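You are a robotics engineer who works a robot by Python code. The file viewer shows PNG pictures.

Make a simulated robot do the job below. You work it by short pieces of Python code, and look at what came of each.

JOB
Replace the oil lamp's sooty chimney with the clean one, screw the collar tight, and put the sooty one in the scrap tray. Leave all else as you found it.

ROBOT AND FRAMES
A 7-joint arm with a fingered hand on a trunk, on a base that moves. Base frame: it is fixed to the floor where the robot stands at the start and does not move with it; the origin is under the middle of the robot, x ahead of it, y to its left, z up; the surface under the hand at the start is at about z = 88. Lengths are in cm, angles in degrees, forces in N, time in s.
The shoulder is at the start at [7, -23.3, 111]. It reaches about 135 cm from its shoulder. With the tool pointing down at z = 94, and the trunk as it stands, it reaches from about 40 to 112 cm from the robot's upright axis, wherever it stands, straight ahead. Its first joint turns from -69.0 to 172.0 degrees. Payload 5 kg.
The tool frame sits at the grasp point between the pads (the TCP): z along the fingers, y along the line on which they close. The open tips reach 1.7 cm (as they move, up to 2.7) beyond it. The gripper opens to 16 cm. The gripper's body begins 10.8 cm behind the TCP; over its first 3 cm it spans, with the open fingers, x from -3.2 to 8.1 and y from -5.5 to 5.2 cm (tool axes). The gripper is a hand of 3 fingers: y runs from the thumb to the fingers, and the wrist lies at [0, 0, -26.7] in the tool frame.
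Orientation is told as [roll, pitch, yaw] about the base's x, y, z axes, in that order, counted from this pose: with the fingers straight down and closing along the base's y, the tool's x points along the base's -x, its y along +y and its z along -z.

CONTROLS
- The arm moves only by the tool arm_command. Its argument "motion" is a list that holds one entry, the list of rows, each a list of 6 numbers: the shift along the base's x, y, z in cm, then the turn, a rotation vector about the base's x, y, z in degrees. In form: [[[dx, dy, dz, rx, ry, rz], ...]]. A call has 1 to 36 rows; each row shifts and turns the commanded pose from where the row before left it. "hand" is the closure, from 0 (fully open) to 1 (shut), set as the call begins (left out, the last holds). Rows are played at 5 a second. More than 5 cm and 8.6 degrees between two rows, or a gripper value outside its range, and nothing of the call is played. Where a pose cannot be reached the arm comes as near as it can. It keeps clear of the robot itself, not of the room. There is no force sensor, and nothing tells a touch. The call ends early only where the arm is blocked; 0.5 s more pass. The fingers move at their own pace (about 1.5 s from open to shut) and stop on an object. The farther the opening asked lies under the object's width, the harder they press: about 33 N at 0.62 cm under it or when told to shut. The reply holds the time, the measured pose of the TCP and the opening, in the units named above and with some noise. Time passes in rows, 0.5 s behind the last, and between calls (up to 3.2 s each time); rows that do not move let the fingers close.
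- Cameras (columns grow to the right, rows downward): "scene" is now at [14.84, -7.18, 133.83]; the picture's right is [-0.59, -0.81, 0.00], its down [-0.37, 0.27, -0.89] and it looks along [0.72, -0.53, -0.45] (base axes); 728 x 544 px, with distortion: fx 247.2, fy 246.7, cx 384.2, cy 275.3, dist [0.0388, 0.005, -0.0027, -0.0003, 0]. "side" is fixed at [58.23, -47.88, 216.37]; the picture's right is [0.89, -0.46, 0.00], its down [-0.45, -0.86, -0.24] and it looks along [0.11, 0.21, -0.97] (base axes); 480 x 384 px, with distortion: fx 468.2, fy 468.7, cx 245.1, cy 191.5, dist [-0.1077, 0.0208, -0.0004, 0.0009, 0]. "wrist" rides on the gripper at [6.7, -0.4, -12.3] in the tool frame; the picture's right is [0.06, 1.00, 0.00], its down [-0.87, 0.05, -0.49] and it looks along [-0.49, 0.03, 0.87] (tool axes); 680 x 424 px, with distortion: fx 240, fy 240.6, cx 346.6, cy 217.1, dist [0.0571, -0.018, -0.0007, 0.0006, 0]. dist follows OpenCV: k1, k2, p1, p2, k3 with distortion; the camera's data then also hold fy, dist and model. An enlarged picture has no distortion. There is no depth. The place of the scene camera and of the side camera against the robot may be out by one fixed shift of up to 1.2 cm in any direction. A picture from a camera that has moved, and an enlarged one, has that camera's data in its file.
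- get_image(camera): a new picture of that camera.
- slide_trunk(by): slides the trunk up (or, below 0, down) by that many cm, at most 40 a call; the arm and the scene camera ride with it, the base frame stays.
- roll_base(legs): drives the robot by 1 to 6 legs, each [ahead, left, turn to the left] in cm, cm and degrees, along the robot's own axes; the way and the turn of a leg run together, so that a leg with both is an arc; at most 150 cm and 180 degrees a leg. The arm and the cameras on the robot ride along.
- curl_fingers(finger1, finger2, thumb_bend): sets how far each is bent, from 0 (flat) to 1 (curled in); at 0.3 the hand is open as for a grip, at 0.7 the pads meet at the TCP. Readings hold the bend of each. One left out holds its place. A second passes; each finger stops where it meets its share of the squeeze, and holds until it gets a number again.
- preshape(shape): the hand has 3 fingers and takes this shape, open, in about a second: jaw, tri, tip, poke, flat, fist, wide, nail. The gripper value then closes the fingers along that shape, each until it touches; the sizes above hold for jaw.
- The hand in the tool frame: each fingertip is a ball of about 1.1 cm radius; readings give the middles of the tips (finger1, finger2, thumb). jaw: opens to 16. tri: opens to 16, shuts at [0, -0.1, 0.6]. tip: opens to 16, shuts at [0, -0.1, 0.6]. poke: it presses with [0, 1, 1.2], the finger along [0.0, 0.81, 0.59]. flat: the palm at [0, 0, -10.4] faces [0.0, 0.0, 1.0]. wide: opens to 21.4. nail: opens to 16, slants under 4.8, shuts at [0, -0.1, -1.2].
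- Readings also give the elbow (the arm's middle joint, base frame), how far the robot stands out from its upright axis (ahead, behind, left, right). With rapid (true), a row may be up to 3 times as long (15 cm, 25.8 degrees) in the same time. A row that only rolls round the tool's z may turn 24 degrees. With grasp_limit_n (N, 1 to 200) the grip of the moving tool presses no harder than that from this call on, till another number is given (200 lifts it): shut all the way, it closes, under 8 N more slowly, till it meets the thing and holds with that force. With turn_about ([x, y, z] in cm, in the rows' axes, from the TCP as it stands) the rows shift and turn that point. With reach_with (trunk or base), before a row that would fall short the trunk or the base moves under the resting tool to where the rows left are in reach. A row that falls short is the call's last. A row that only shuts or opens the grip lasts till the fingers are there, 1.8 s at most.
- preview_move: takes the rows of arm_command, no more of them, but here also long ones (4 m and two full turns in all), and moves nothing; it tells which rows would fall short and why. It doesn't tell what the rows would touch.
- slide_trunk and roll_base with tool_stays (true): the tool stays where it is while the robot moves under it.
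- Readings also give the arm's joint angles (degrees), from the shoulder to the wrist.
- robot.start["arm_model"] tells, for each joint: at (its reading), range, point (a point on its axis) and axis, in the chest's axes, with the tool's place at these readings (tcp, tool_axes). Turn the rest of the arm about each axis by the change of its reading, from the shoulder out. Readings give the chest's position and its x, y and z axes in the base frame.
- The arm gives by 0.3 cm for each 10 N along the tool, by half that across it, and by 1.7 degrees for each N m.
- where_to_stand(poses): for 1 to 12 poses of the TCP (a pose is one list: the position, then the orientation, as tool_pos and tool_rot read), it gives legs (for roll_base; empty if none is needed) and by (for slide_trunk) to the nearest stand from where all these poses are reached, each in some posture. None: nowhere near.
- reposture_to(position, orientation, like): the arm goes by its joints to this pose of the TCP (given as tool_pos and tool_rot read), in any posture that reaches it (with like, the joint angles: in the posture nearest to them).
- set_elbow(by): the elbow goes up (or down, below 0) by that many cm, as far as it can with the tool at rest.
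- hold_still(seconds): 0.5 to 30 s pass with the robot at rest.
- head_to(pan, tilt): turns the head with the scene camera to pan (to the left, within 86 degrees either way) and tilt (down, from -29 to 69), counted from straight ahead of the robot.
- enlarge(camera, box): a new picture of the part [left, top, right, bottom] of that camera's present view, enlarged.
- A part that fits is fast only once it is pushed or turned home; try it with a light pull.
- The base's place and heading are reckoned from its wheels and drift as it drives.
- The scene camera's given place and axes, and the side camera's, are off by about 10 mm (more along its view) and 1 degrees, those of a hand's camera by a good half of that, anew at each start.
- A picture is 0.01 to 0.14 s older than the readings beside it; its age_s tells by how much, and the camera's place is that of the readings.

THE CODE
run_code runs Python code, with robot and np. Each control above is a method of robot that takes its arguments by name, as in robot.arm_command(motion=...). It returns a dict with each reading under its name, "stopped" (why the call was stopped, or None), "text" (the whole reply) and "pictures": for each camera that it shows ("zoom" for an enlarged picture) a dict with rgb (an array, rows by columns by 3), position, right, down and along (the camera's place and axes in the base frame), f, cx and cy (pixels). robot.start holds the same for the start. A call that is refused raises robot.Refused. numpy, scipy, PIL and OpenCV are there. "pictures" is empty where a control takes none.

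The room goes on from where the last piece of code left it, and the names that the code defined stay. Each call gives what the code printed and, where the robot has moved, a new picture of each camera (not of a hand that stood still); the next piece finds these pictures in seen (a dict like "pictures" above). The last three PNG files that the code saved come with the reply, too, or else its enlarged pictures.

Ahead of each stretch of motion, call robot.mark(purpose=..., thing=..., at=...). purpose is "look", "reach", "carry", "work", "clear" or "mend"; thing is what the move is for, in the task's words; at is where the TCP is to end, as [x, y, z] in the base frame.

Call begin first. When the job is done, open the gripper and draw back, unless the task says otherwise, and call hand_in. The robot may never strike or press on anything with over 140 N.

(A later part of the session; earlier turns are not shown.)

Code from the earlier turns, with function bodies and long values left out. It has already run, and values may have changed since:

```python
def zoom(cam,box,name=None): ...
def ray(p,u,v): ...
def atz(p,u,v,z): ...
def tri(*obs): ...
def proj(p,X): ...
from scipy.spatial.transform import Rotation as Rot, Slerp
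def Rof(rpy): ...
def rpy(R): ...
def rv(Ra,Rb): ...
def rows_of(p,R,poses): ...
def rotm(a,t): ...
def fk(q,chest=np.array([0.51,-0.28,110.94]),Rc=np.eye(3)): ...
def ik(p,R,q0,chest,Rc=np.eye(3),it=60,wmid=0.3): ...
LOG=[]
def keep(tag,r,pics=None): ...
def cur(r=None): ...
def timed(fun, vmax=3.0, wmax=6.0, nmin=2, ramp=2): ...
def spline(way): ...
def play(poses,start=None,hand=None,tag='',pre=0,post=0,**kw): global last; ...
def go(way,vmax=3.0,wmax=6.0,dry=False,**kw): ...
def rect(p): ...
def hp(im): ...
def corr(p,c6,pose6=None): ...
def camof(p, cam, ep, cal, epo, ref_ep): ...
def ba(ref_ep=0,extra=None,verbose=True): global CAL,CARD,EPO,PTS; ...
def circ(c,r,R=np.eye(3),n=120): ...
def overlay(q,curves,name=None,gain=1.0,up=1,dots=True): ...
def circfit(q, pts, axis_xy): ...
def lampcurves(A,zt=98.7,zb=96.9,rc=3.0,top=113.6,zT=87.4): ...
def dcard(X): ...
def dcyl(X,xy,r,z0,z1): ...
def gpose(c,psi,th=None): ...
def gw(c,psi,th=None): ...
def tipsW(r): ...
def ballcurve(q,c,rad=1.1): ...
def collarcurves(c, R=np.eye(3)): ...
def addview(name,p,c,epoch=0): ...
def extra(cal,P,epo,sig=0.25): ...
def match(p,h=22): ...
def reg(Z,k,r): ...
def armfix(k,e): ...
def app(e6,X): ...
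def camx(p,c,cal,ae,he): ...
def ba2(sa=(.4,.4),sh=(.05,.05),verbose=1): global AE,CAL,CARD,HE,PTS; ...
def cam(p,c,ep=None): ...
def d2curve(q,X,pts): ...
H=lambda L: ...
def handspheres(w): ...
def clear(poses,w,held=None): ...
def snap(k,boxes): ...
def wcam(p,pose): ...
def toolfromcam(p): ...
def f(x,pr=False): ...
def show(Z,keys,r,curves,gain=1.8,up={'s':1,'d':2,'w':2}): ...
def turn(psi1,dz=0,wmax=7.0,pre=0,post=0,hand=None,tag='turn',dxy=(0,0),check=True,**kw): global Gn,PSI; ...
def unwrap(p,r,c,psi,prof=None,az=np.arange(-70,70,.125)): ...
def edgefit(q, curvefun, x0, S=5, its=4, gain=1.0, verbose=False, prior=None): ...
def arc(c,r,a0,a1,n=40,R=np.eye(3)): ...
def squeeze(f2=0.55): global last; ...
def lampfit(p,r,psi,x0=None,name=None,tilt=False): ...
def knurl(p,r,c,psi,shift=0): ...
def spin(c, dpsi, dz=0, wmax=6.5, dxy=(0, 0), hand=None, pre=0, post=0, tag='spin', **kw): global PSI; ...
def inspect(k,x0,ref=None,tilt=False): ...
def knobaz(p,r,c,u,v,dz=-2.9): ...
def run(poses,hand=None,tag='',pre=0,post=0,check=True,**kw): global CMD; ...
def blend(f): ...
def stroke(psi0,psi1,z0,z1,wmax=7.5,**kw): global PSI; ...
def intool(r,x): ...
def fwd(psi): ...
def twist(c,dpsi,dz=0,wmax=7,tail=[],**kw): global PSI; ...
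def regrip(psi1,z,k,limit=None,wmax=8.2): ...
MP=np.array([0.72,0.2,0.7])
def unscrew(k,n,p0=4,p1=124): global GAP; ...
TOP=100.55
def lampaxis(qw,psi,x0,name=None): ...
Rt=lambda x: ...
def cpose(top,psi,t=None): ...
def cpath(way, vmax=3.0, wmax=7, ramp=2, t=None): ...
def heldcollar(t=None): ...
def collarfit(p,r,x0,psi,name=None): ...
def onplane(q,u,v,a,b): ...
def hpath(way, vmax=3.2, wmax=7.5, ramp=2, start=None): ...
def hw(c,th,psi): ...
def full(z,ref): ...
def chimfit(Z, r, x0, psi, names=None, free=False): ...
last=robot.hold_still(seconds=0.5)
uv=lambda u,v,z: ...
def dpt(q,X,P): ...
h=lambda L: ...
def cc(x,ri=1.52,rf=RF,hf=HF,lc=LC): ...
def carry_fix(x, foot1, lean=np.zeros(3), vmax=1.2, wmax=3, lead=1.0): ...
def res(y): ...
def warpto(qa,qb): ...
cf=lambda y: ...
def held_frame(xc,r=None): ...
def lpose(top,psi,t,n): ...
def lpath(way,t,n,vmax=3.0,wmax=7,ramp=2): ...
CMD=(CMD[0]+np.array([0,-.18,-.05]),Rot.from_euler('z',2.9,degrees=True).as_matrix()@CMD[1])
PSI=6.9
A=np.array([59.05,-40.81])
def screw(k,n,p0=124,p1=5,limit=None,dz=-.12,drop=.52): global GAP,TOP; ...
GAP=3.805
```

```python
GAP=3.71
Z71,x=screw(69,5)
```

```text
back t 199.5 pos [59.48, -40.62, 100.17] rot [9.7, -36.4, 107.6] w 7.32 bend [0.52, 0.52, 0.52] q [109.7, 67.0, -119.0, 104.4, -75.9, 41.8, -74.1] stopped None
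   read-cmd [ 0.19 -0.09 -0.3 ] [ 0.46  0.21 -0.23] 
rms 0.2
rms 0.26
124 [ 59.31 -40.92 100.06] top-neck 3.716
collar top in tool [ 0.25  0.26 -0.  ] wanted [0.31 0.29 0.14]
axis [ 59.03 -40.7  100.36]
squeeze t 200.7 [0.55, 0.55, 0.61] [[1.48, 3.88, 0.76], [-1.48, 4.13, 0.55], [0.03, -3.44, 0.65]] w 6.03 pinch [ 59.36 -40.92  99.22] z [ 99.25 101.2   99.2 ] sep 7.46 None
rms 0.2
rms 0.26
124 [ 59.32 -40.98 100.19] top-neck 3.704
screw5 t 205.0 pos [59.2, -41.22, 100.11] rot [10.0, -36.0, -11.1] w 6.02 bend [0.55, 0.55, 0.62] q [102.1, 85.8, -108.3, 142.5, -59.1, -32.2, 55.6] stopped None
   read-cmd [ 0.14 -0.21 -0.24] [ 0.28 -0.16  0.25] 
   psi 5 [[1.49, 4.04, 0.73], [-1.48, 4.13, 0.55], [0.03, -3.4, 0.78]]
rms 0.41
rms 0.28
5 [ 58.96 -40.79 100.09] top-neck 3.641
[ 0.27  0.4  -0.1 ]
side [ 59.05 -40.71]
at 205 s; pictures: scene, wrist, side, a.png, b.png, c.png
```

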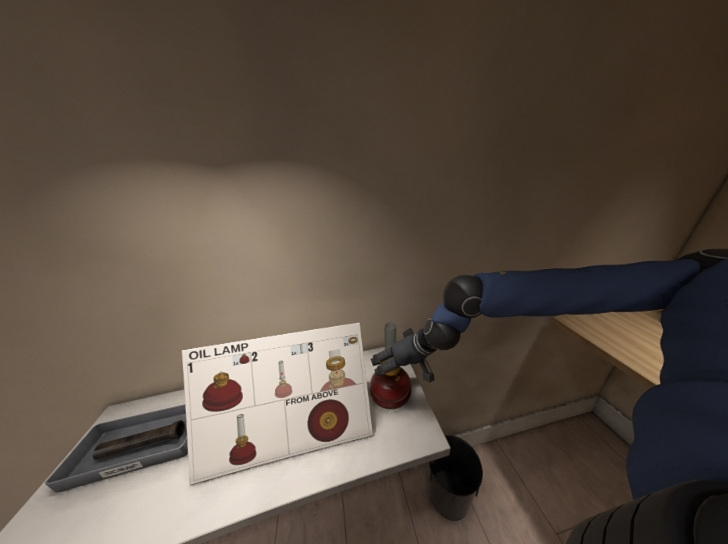

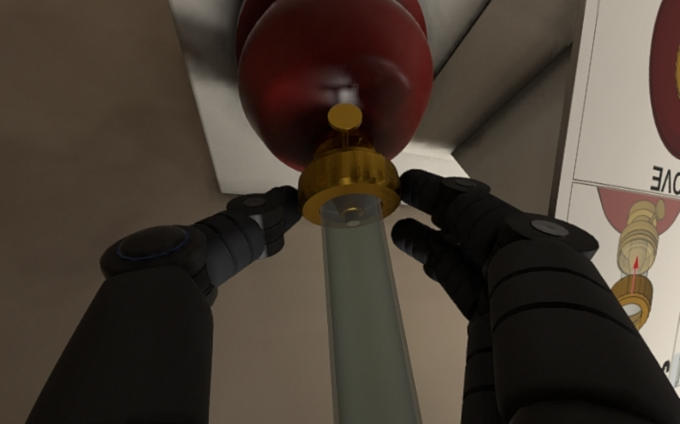

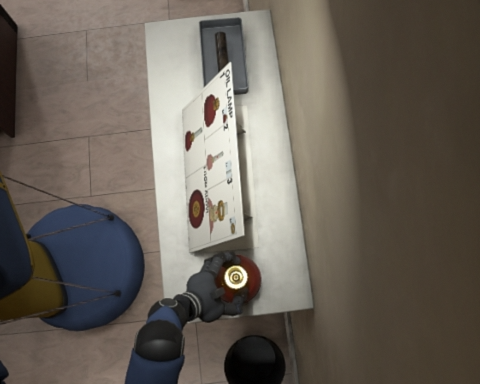

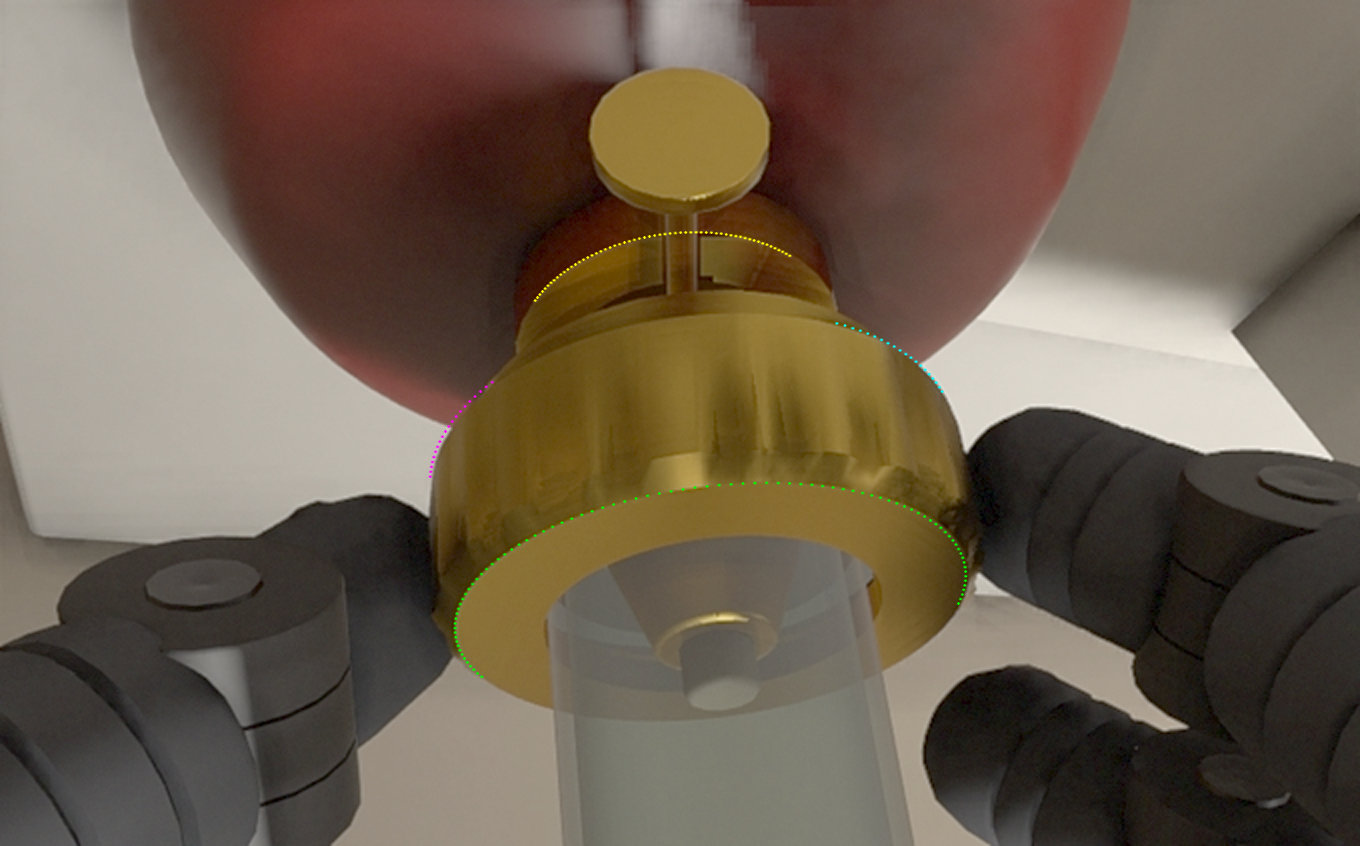

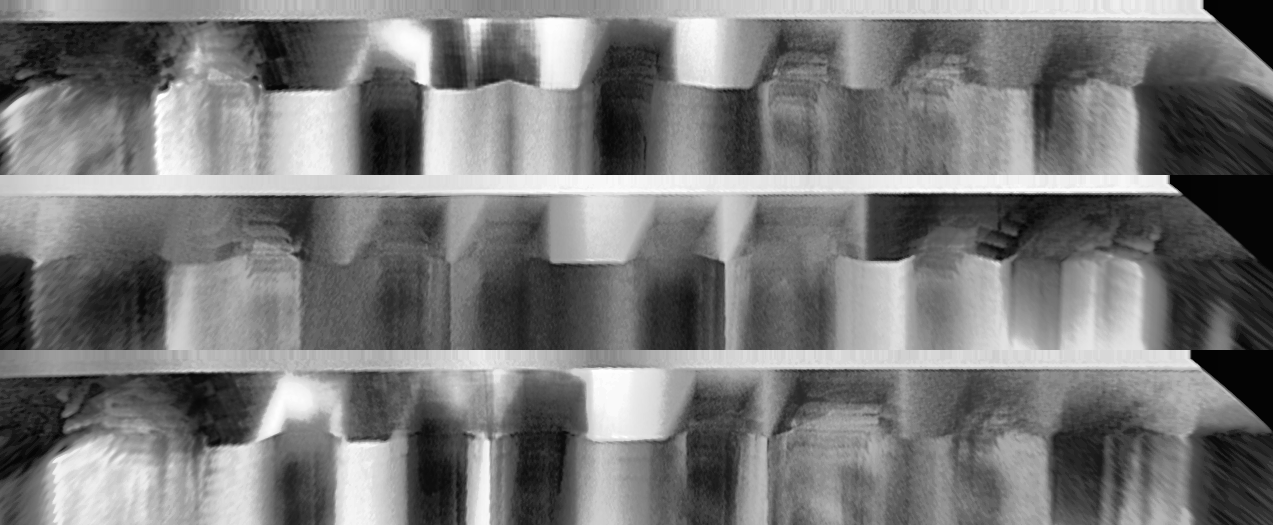

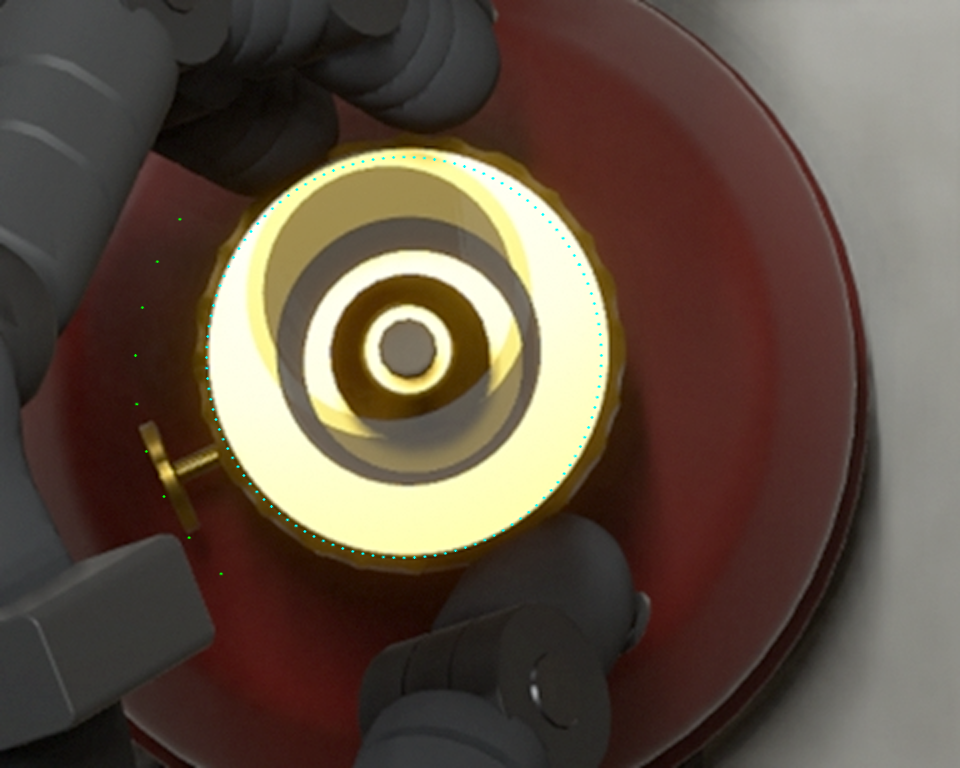

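```python
GAP=3.62
Z74,x=screw(72,6,124,39,limit=200,dz=-.2,drop=.43)
def knobside(Z,c=None):
    q=cam(Z['d_c'],'side');c=A if c is None else c
    overlay(q,[np.array([[c[0]+3.8*np.cos(a),c[1]+3.8*np.sin(a),96.88] for a in np.radians([139,149,159,169,179])])],'c.png',1.3,2)
knobside(Z74,[59.06,-40.76])
```

```text
back t 209.0 pos [59.44, -40.65, 100.13] rot [9.6, -36.6, 107.8] w 7.39 bend [0.51, 0.51, 0.52] q [109.7, 67.0, -118.8, 104.4, -76.1, 41.9, -74.2] stopped None
   read-cmd [ 0.15 -0.12 -0.34] [ 0.67  0.2  -0.09] 
rms 0.2
rms 0.28
124 [ 59.25 -40.93 100.09] top-neck 3.616
collar top in tool [ 0.2   0.28 -0.05] wanted [0.31 0.29 0.14]
axis [ 59.02 -40.69 100.43]
squeeze t 209.9 [0.54, 0.55, 0.64] [[1.52, 4.13, 0.99], [-1.58, 4.07, 0.75], [-0.03, -3.22, 0.88]] w 5.92 pinch [ 59.23 -40.96  99.06] z [ 99.05 101.06  99.06] sep 7.51 None
rms 0.06
rms 0.25
124 [ 59.25 -41.   100.01] top-neck 3.618
screw6 t 213.4 pos [59.42, -41.34, 100.07] rot [9.4, -35.7, 22.7] w 5.92 bend [0.54, 0.55, 0.64] q [102.3, 92.6, -107.3, 133.5, -50.0, -4.8, 12.1] stopped None
   read-cmd [ 0.22 -0.4  -0.2 ] [-0.24  0.12 -0.31] 
   psi 39 [[1.52, 4.13, 0.99], [-1.58, 4.07, 0.75], [0.05, -3.12, 0.94]]
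rms 0.42
rms 0.25
39 [ 59.02 -40.77  99.97] top-neck 3.566
[0.18 0.67 0.11]
side [ 59.04 -40.76]
at 213 s; pictures: scene, wrist, side, a.png, b.png, c.png
```

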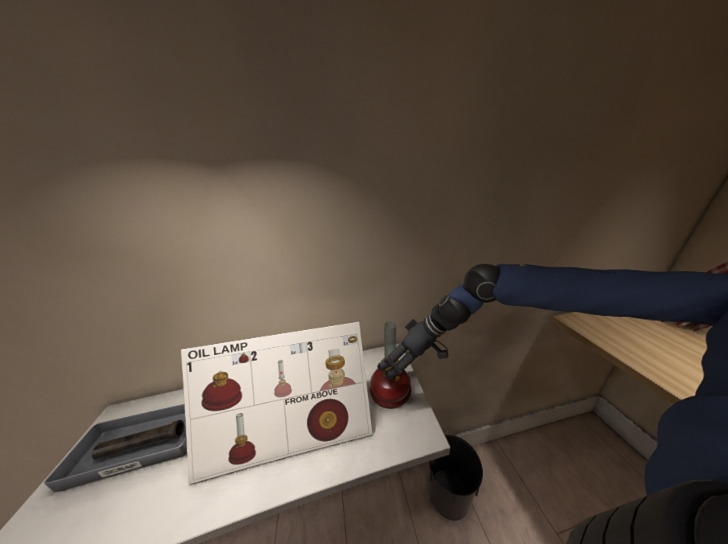

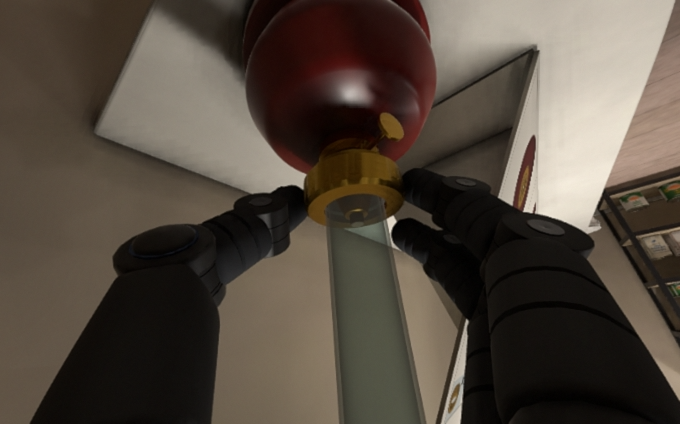

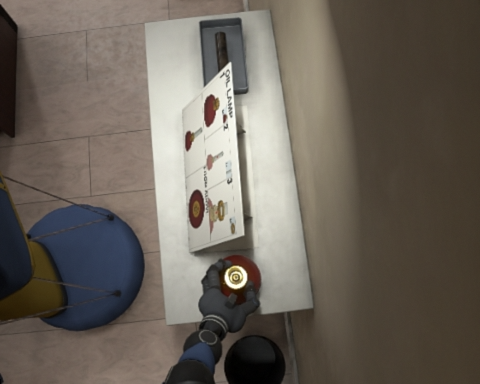

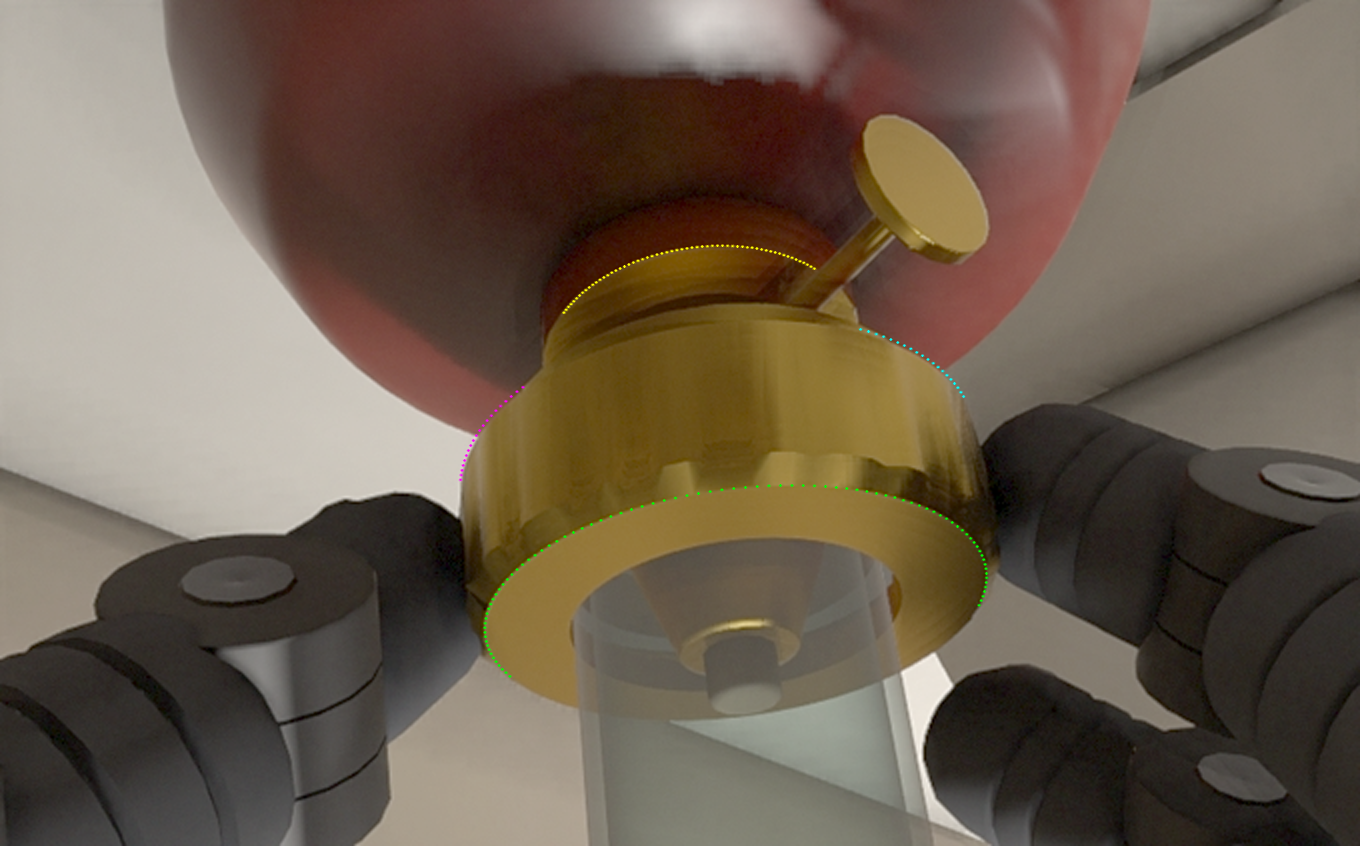

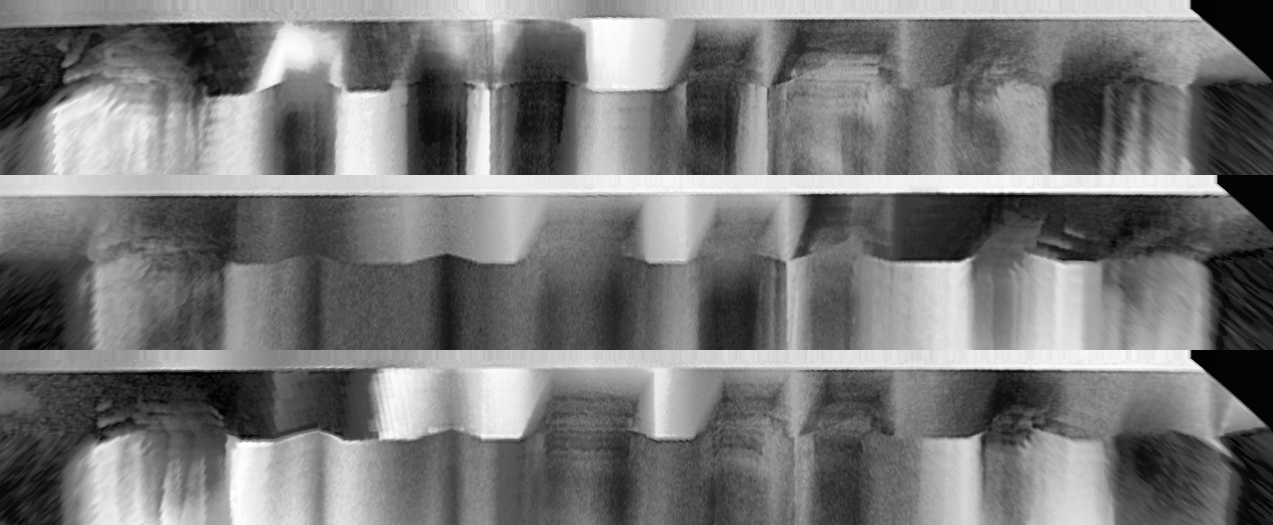

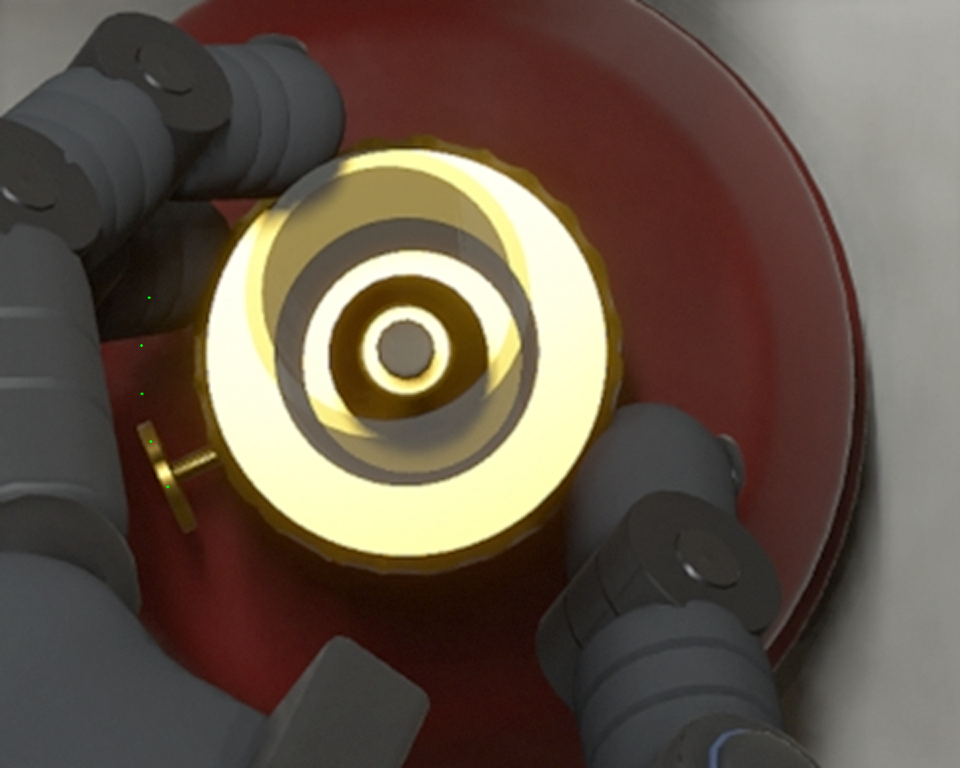

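```python
ax=np.array([59.02,-40.69])
robot.mark(purpose='work',thing='collar',at=list(map(float,gpose([*A,99.15],5)[0])))
twist(ax,-34,dz=-.15,wmax=6,tag='screw6b')
GAP=3.54;Z75,x=inspect(75,[*A,99.9]);print(intool(last,x))
qd=cam(Z75['d_c'],'side');print('side',edgefit(qd,lambda y:[circ([y[0],y[1],96.2+GAP],2.69,n=80)],A,S=12))
knobside(Z75,[59.06,-40.76])
```

```text
screw6b t 215.4 pos [58.76, -41.34, 99.96] rot [9.6, -36.0, -11.1] w 5.93 bend [0.54, 0.55, 0.64] q [97.0, 86.0, -103.8, 142.4, -59.0, -32.8, 55.1] stopped None
   read-cmd [-0.27 -0.34 -0.16] [-0.04 -0.09  0.01] 
   psi 5 [[1.52, 4.13, 0.99], [-1.58, 4.07, 0.75], [0.05, -3.12, 0.94]]
rms 0.38
rms 0.48
5 [ 58.72 -40.66  99.94] top-neck 3.535
[0.15 0.66 0.03]
side [ 59.03 -40.75]
at 215 s; pictures: scene, wrist, side, a.png, b.png, c.png
```

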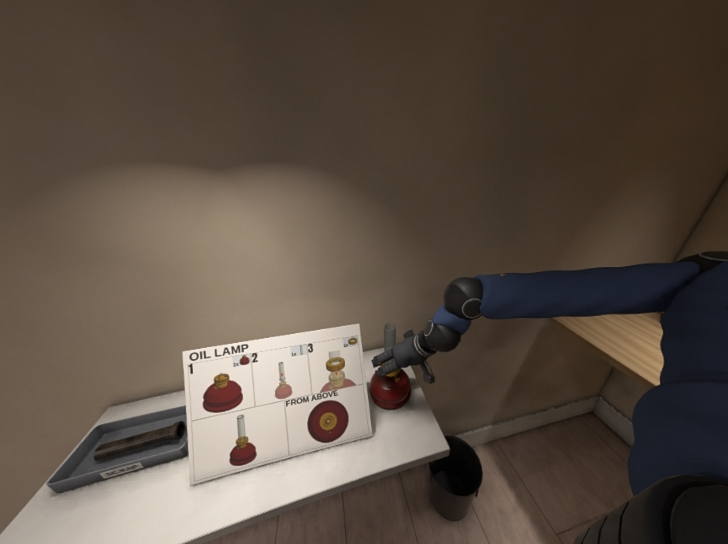

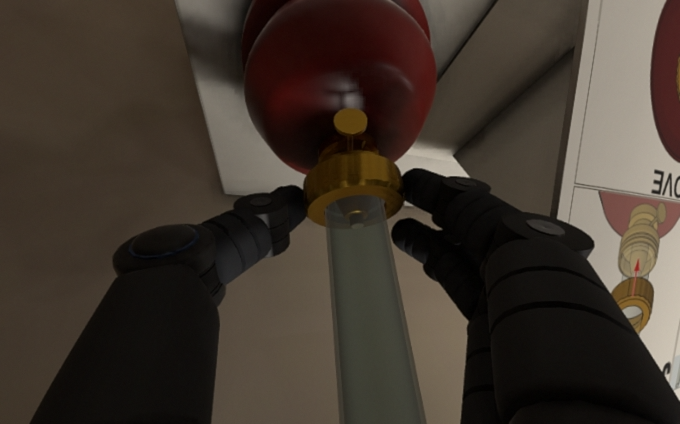

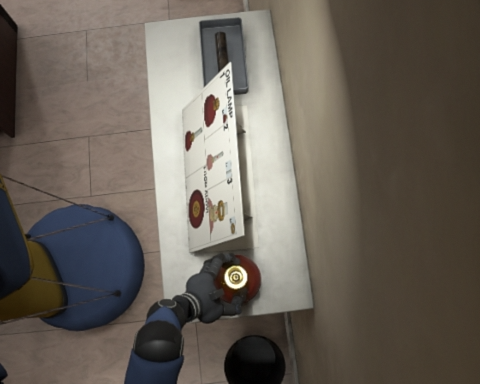

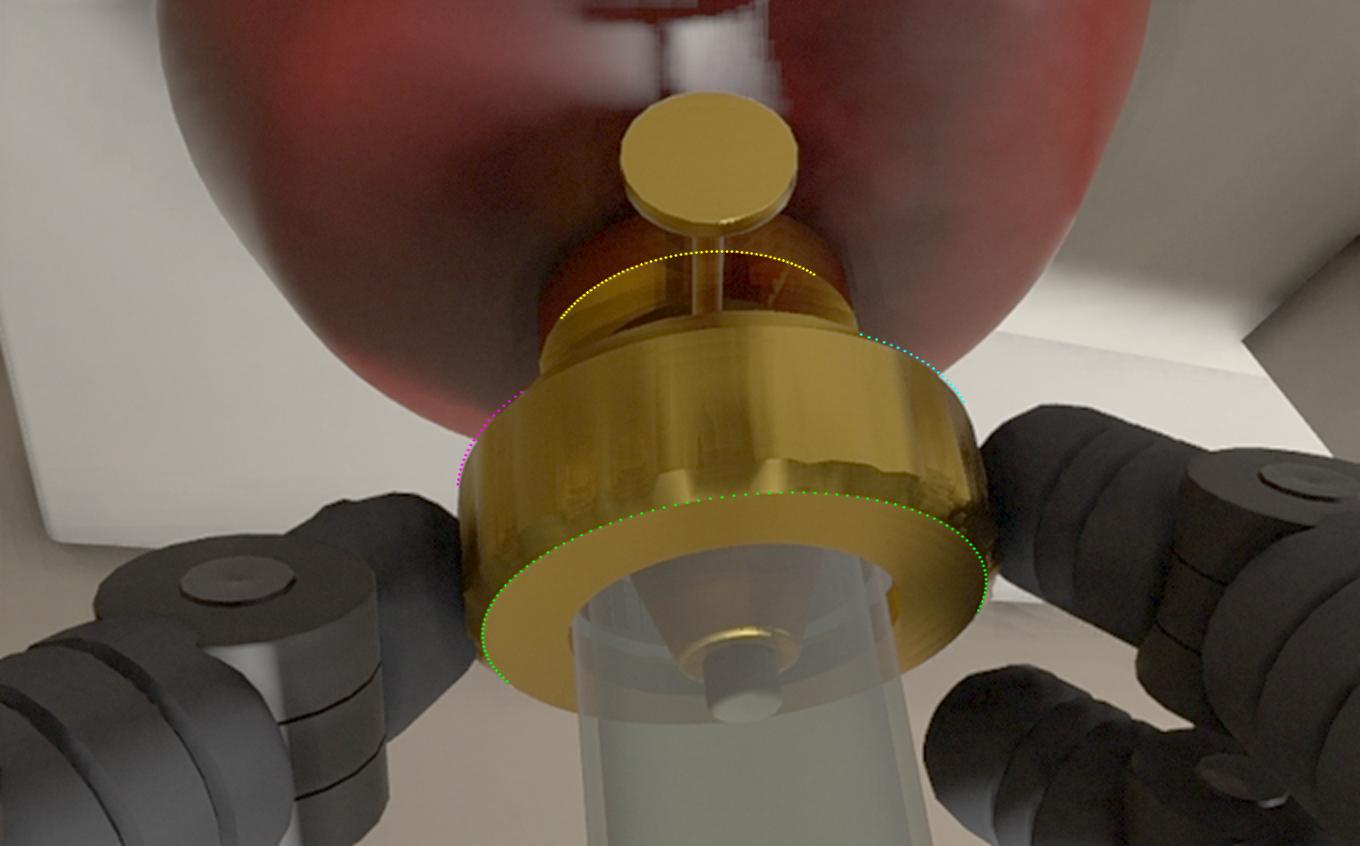

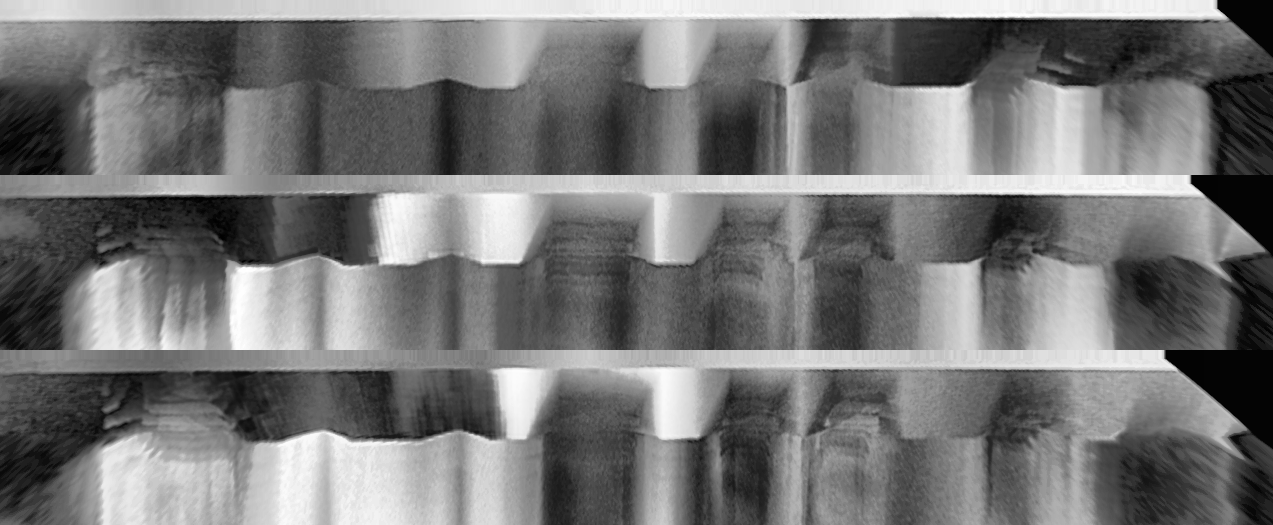

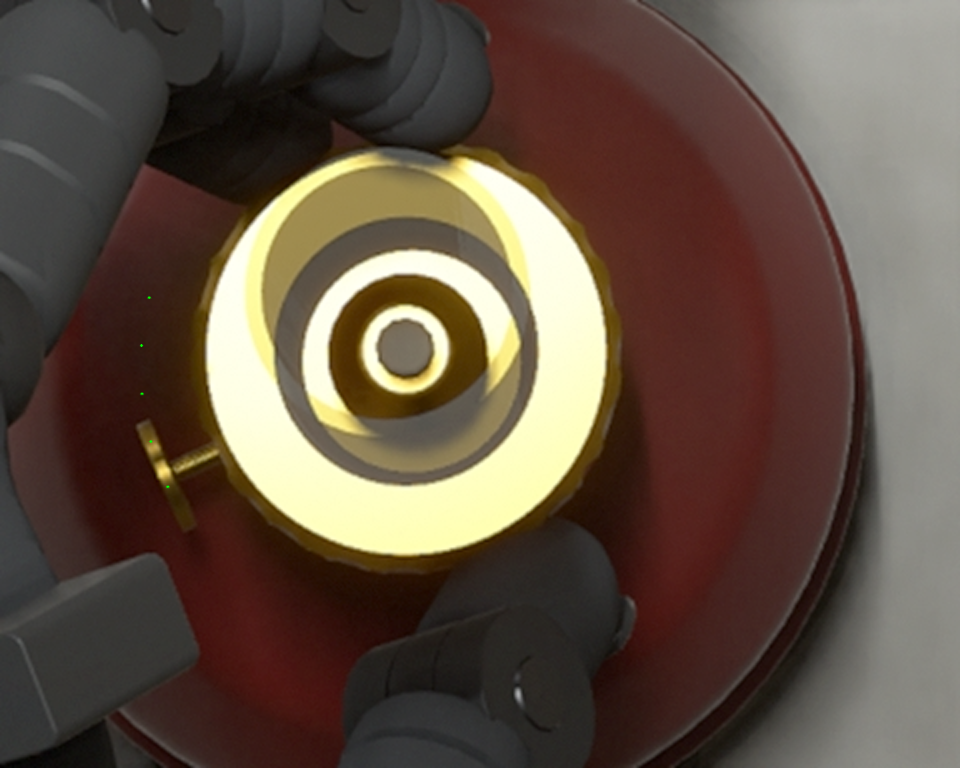

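```python
def twistp(c,dpsi,press,wmax=5,**kw):
    # turn about the upright through c; the press is built up over the first third
    global PSI
    p,R=CMD;c=np.array([c[0],c[1],p[2]])
    def f(s):
        Q=Rot.from_euler('z',dpsi*s,degrees=True).as_matrix();return c+Q@(p-c)+np.array([0,0,-press*min(1,3*s)]),Q@R
    r=run(timed(f,3,wmax),**kw);PSI+=dpsi;print('   psi',PSI,r['fingertips']);return r
GAP=3.535;TOP=96.33+GAP
robot.mark(purpose='work',thing='collar',at=list(map(float,gpose([*A,TOP-.6],15)[0])))
t,x,g=regrip(75,TOP-.36,76)
ax=CMD[0]+CMD[1]@t+.15*fwd(PSI);print('axis',ax);assert np.linalg.norm(ax[:2]-A)<.35
squeeze();Z77,x=inspect(77,x)
twistp(ax,-40,.35,tag='screw7')
Z78,x=inspect(78,[*A,99.9]);print(intool(last,x))
qd=cam(Z78['d_c'],'side');print('side',edgefit(qd,lambda y:[circ([y[0],y[1],96.2+GAP],2.69,n=80)],A,S=12))
knobside(Z78,[59.04,-40.76])
```

```text
back t 218.3 pos [59.57, -40.91, 100.08] rot [9.9, -36.1, 58.4] w 7.34 bend [0.52, 0.52, 0.52] q [93.4, 86.4, -98.5, 120.4, -56.3, 21.0, -22.9] stopped None
   read-cmd [ 0.15 -0.11 -0.38] [ 0.29  0.09 -0.31] 
rms 0.29
rms 0.23
75 [ 59.03 -40.89  99.95] top-neck 3.539
collar top in tool [0.29 0.47 0.03] wanted [0.31 0.29 0.14]
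axis [ 58.92 -40.64 100.33]
squeeze t 219.2 [0.54, 0.55, 0.64] [[1.43, 4.22, 0.96], [-1.38, 4.11, 0.73], [-0.05, -3.12, 0.84]] w 5.87 pinch [ 59.05 -40.72  99.08] z [ 99.1  100.92  99.07] sep 7.49 None
rms 0.49
rms 0.21
75 [ 59.   -40.77  99.88] top-neck 3.564
screw7 t 221.5 pos [59.35, -41.29, 100.01] rot [9.5, -35.9, 19.4] w 5.87 bend [0.54, 0.55, 0.65] q [90.1, 92.3, -96.9, 134.2, -48.2, -7.9, 14.8] stopped None
   read-cmd [ 0.15 -0.2  -0.1 ] [-0.09 -0.03  0.45] 
   psi 35 [[1.43, 4.22, 0.96], [-1.38, 4.11, 0.73], [-0.06, -2.94, 0.98]]
rms 0.24
rms 0.22
35 [ 58.76 -40.76  99.97] top-neck 3.5
[ 0.33  0.72 -0.08]
side [ 59.02 -40.74]
at 221 s; pictures: scene, wrist, side, a.png, b.png, c.png
```

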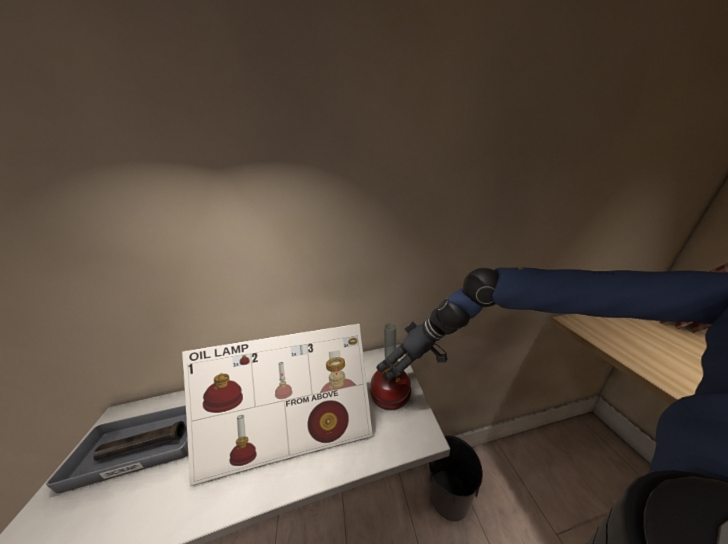

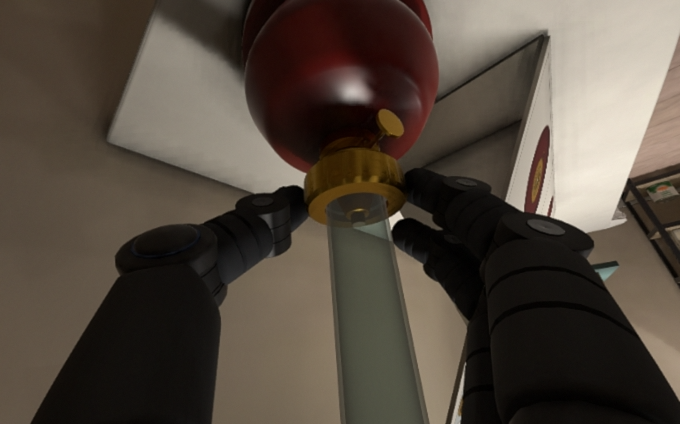

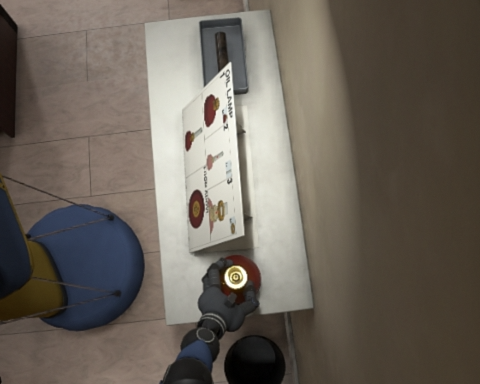

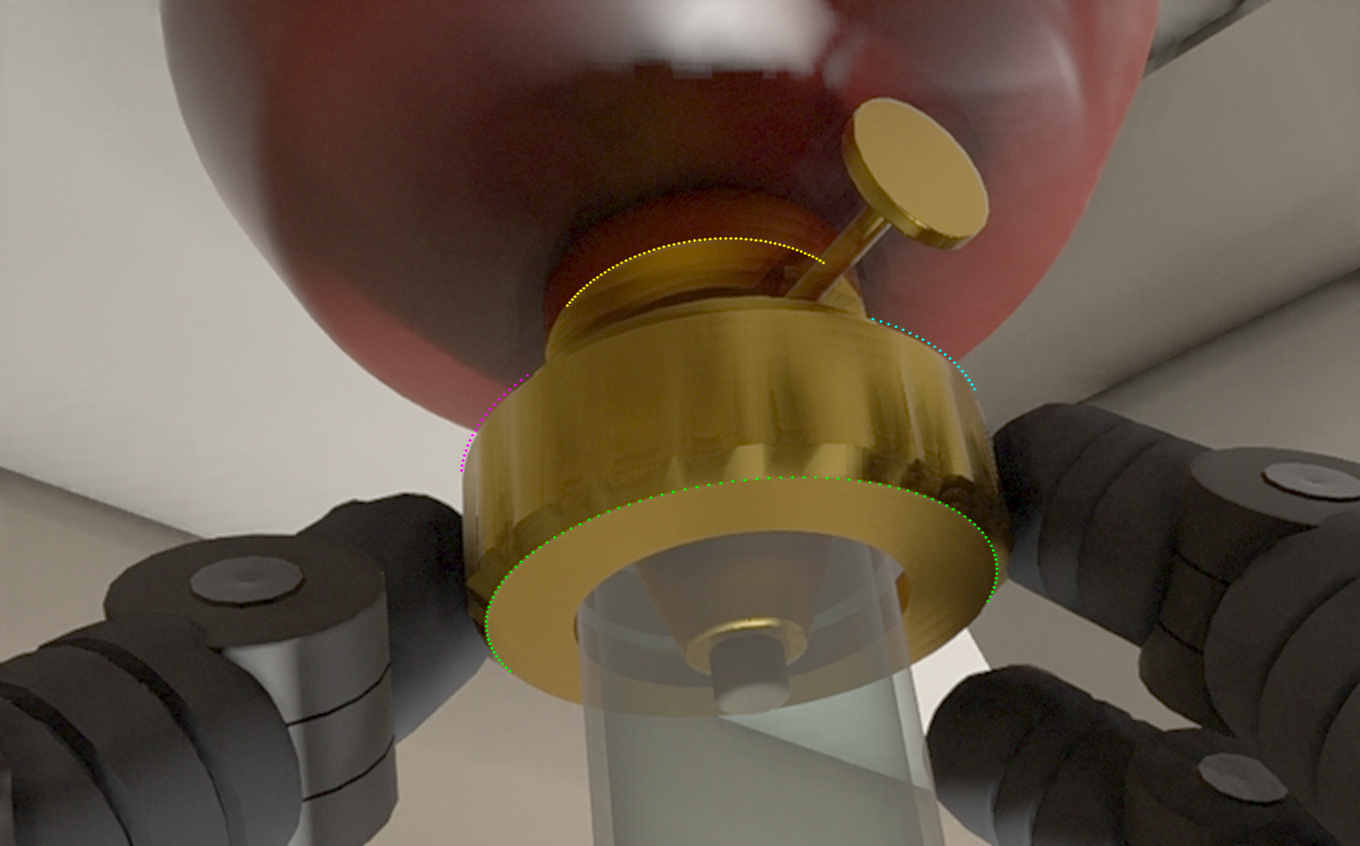

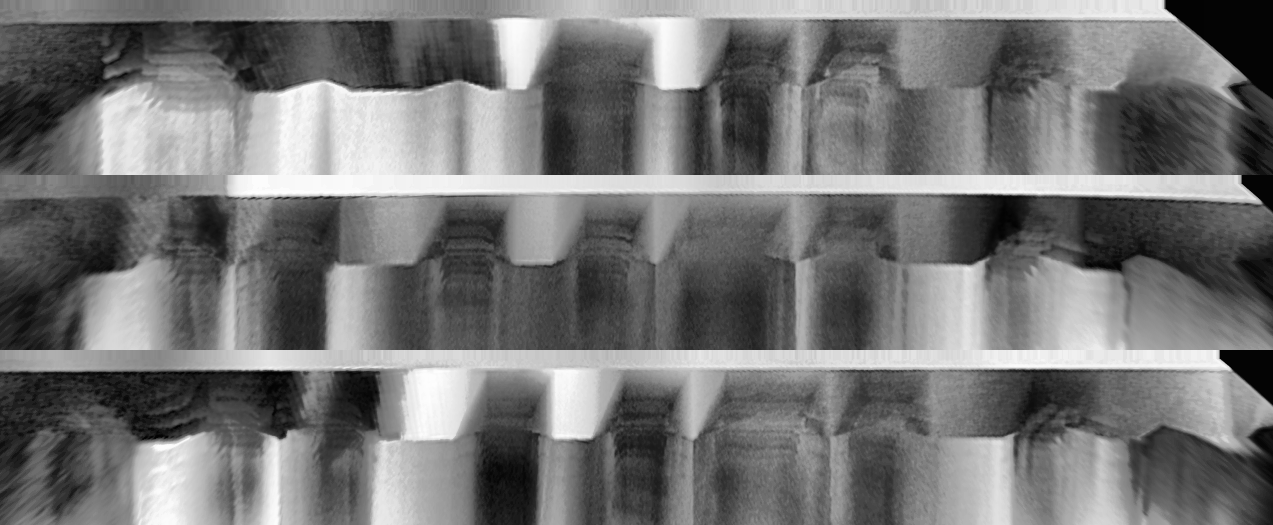

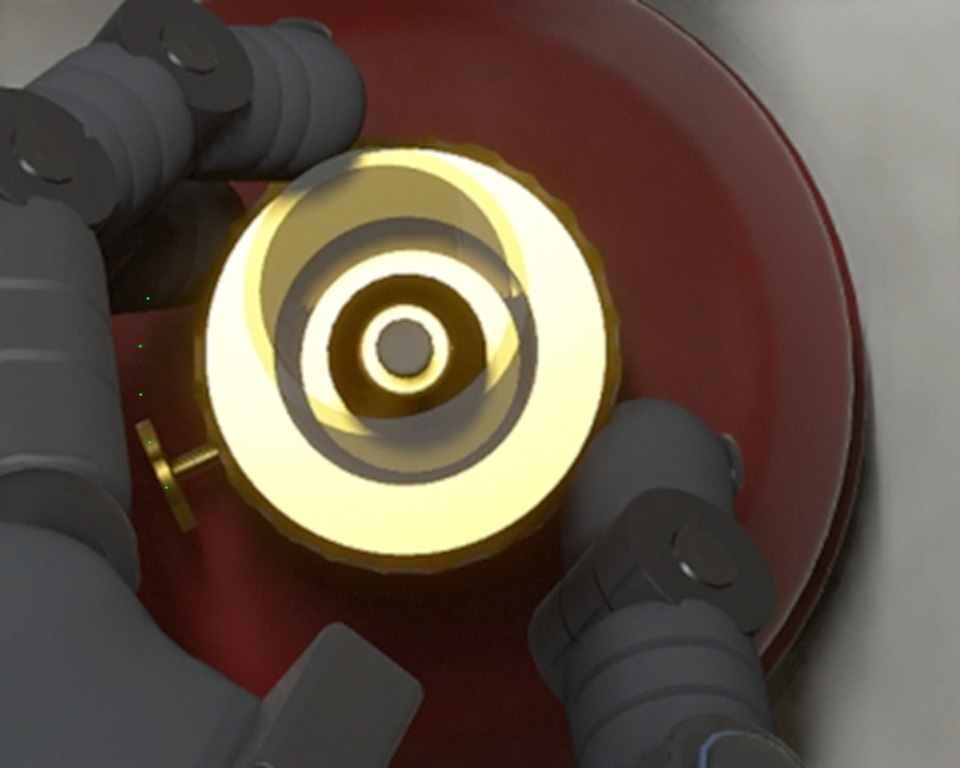

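```python
twistp(ax,-22,.03,wmax=4,tag='screw7b')
Z79,x=inspect(79,[*A,99.9]);print(intool(last,x))
qd=cam(Z79['d_c'],'side');print('side',edgefit(qd,lambda y:[circ([y[0],y[1],96.2+GAP],2.69,n=80)],A,S=12))
knobside(Z79,[59.04,-40.76])
```

```text
screw7b t 223.3 pos [59.51, -41.29, 99.97] rot [9.9, -36.2, -2.7] w 5.86 bend [0.54, 0.55, 0.65] q [88.6, 89.3, -95.8, 140.2, -52.8, -26.5, 40.7] stopped None
   read-cmd [ 0.49 -0.13 -0.11] [ 0.21 -0.31  0.59] 
   psi 13 [[1.43, 4.22, 0.96], [-1.38, 4.11, 0.73], [-0.06, -2.94, 0.98]]
rms 0.3
rms 0.31
13 [ 58.8  -40.65 100.05] top-neck 3.51
[ 0.55  0.68 -0.39]
side [ 58.98 -40.73]
at 223 s; pictures: scene, wrist, side, a.png, b.png, c.png
```

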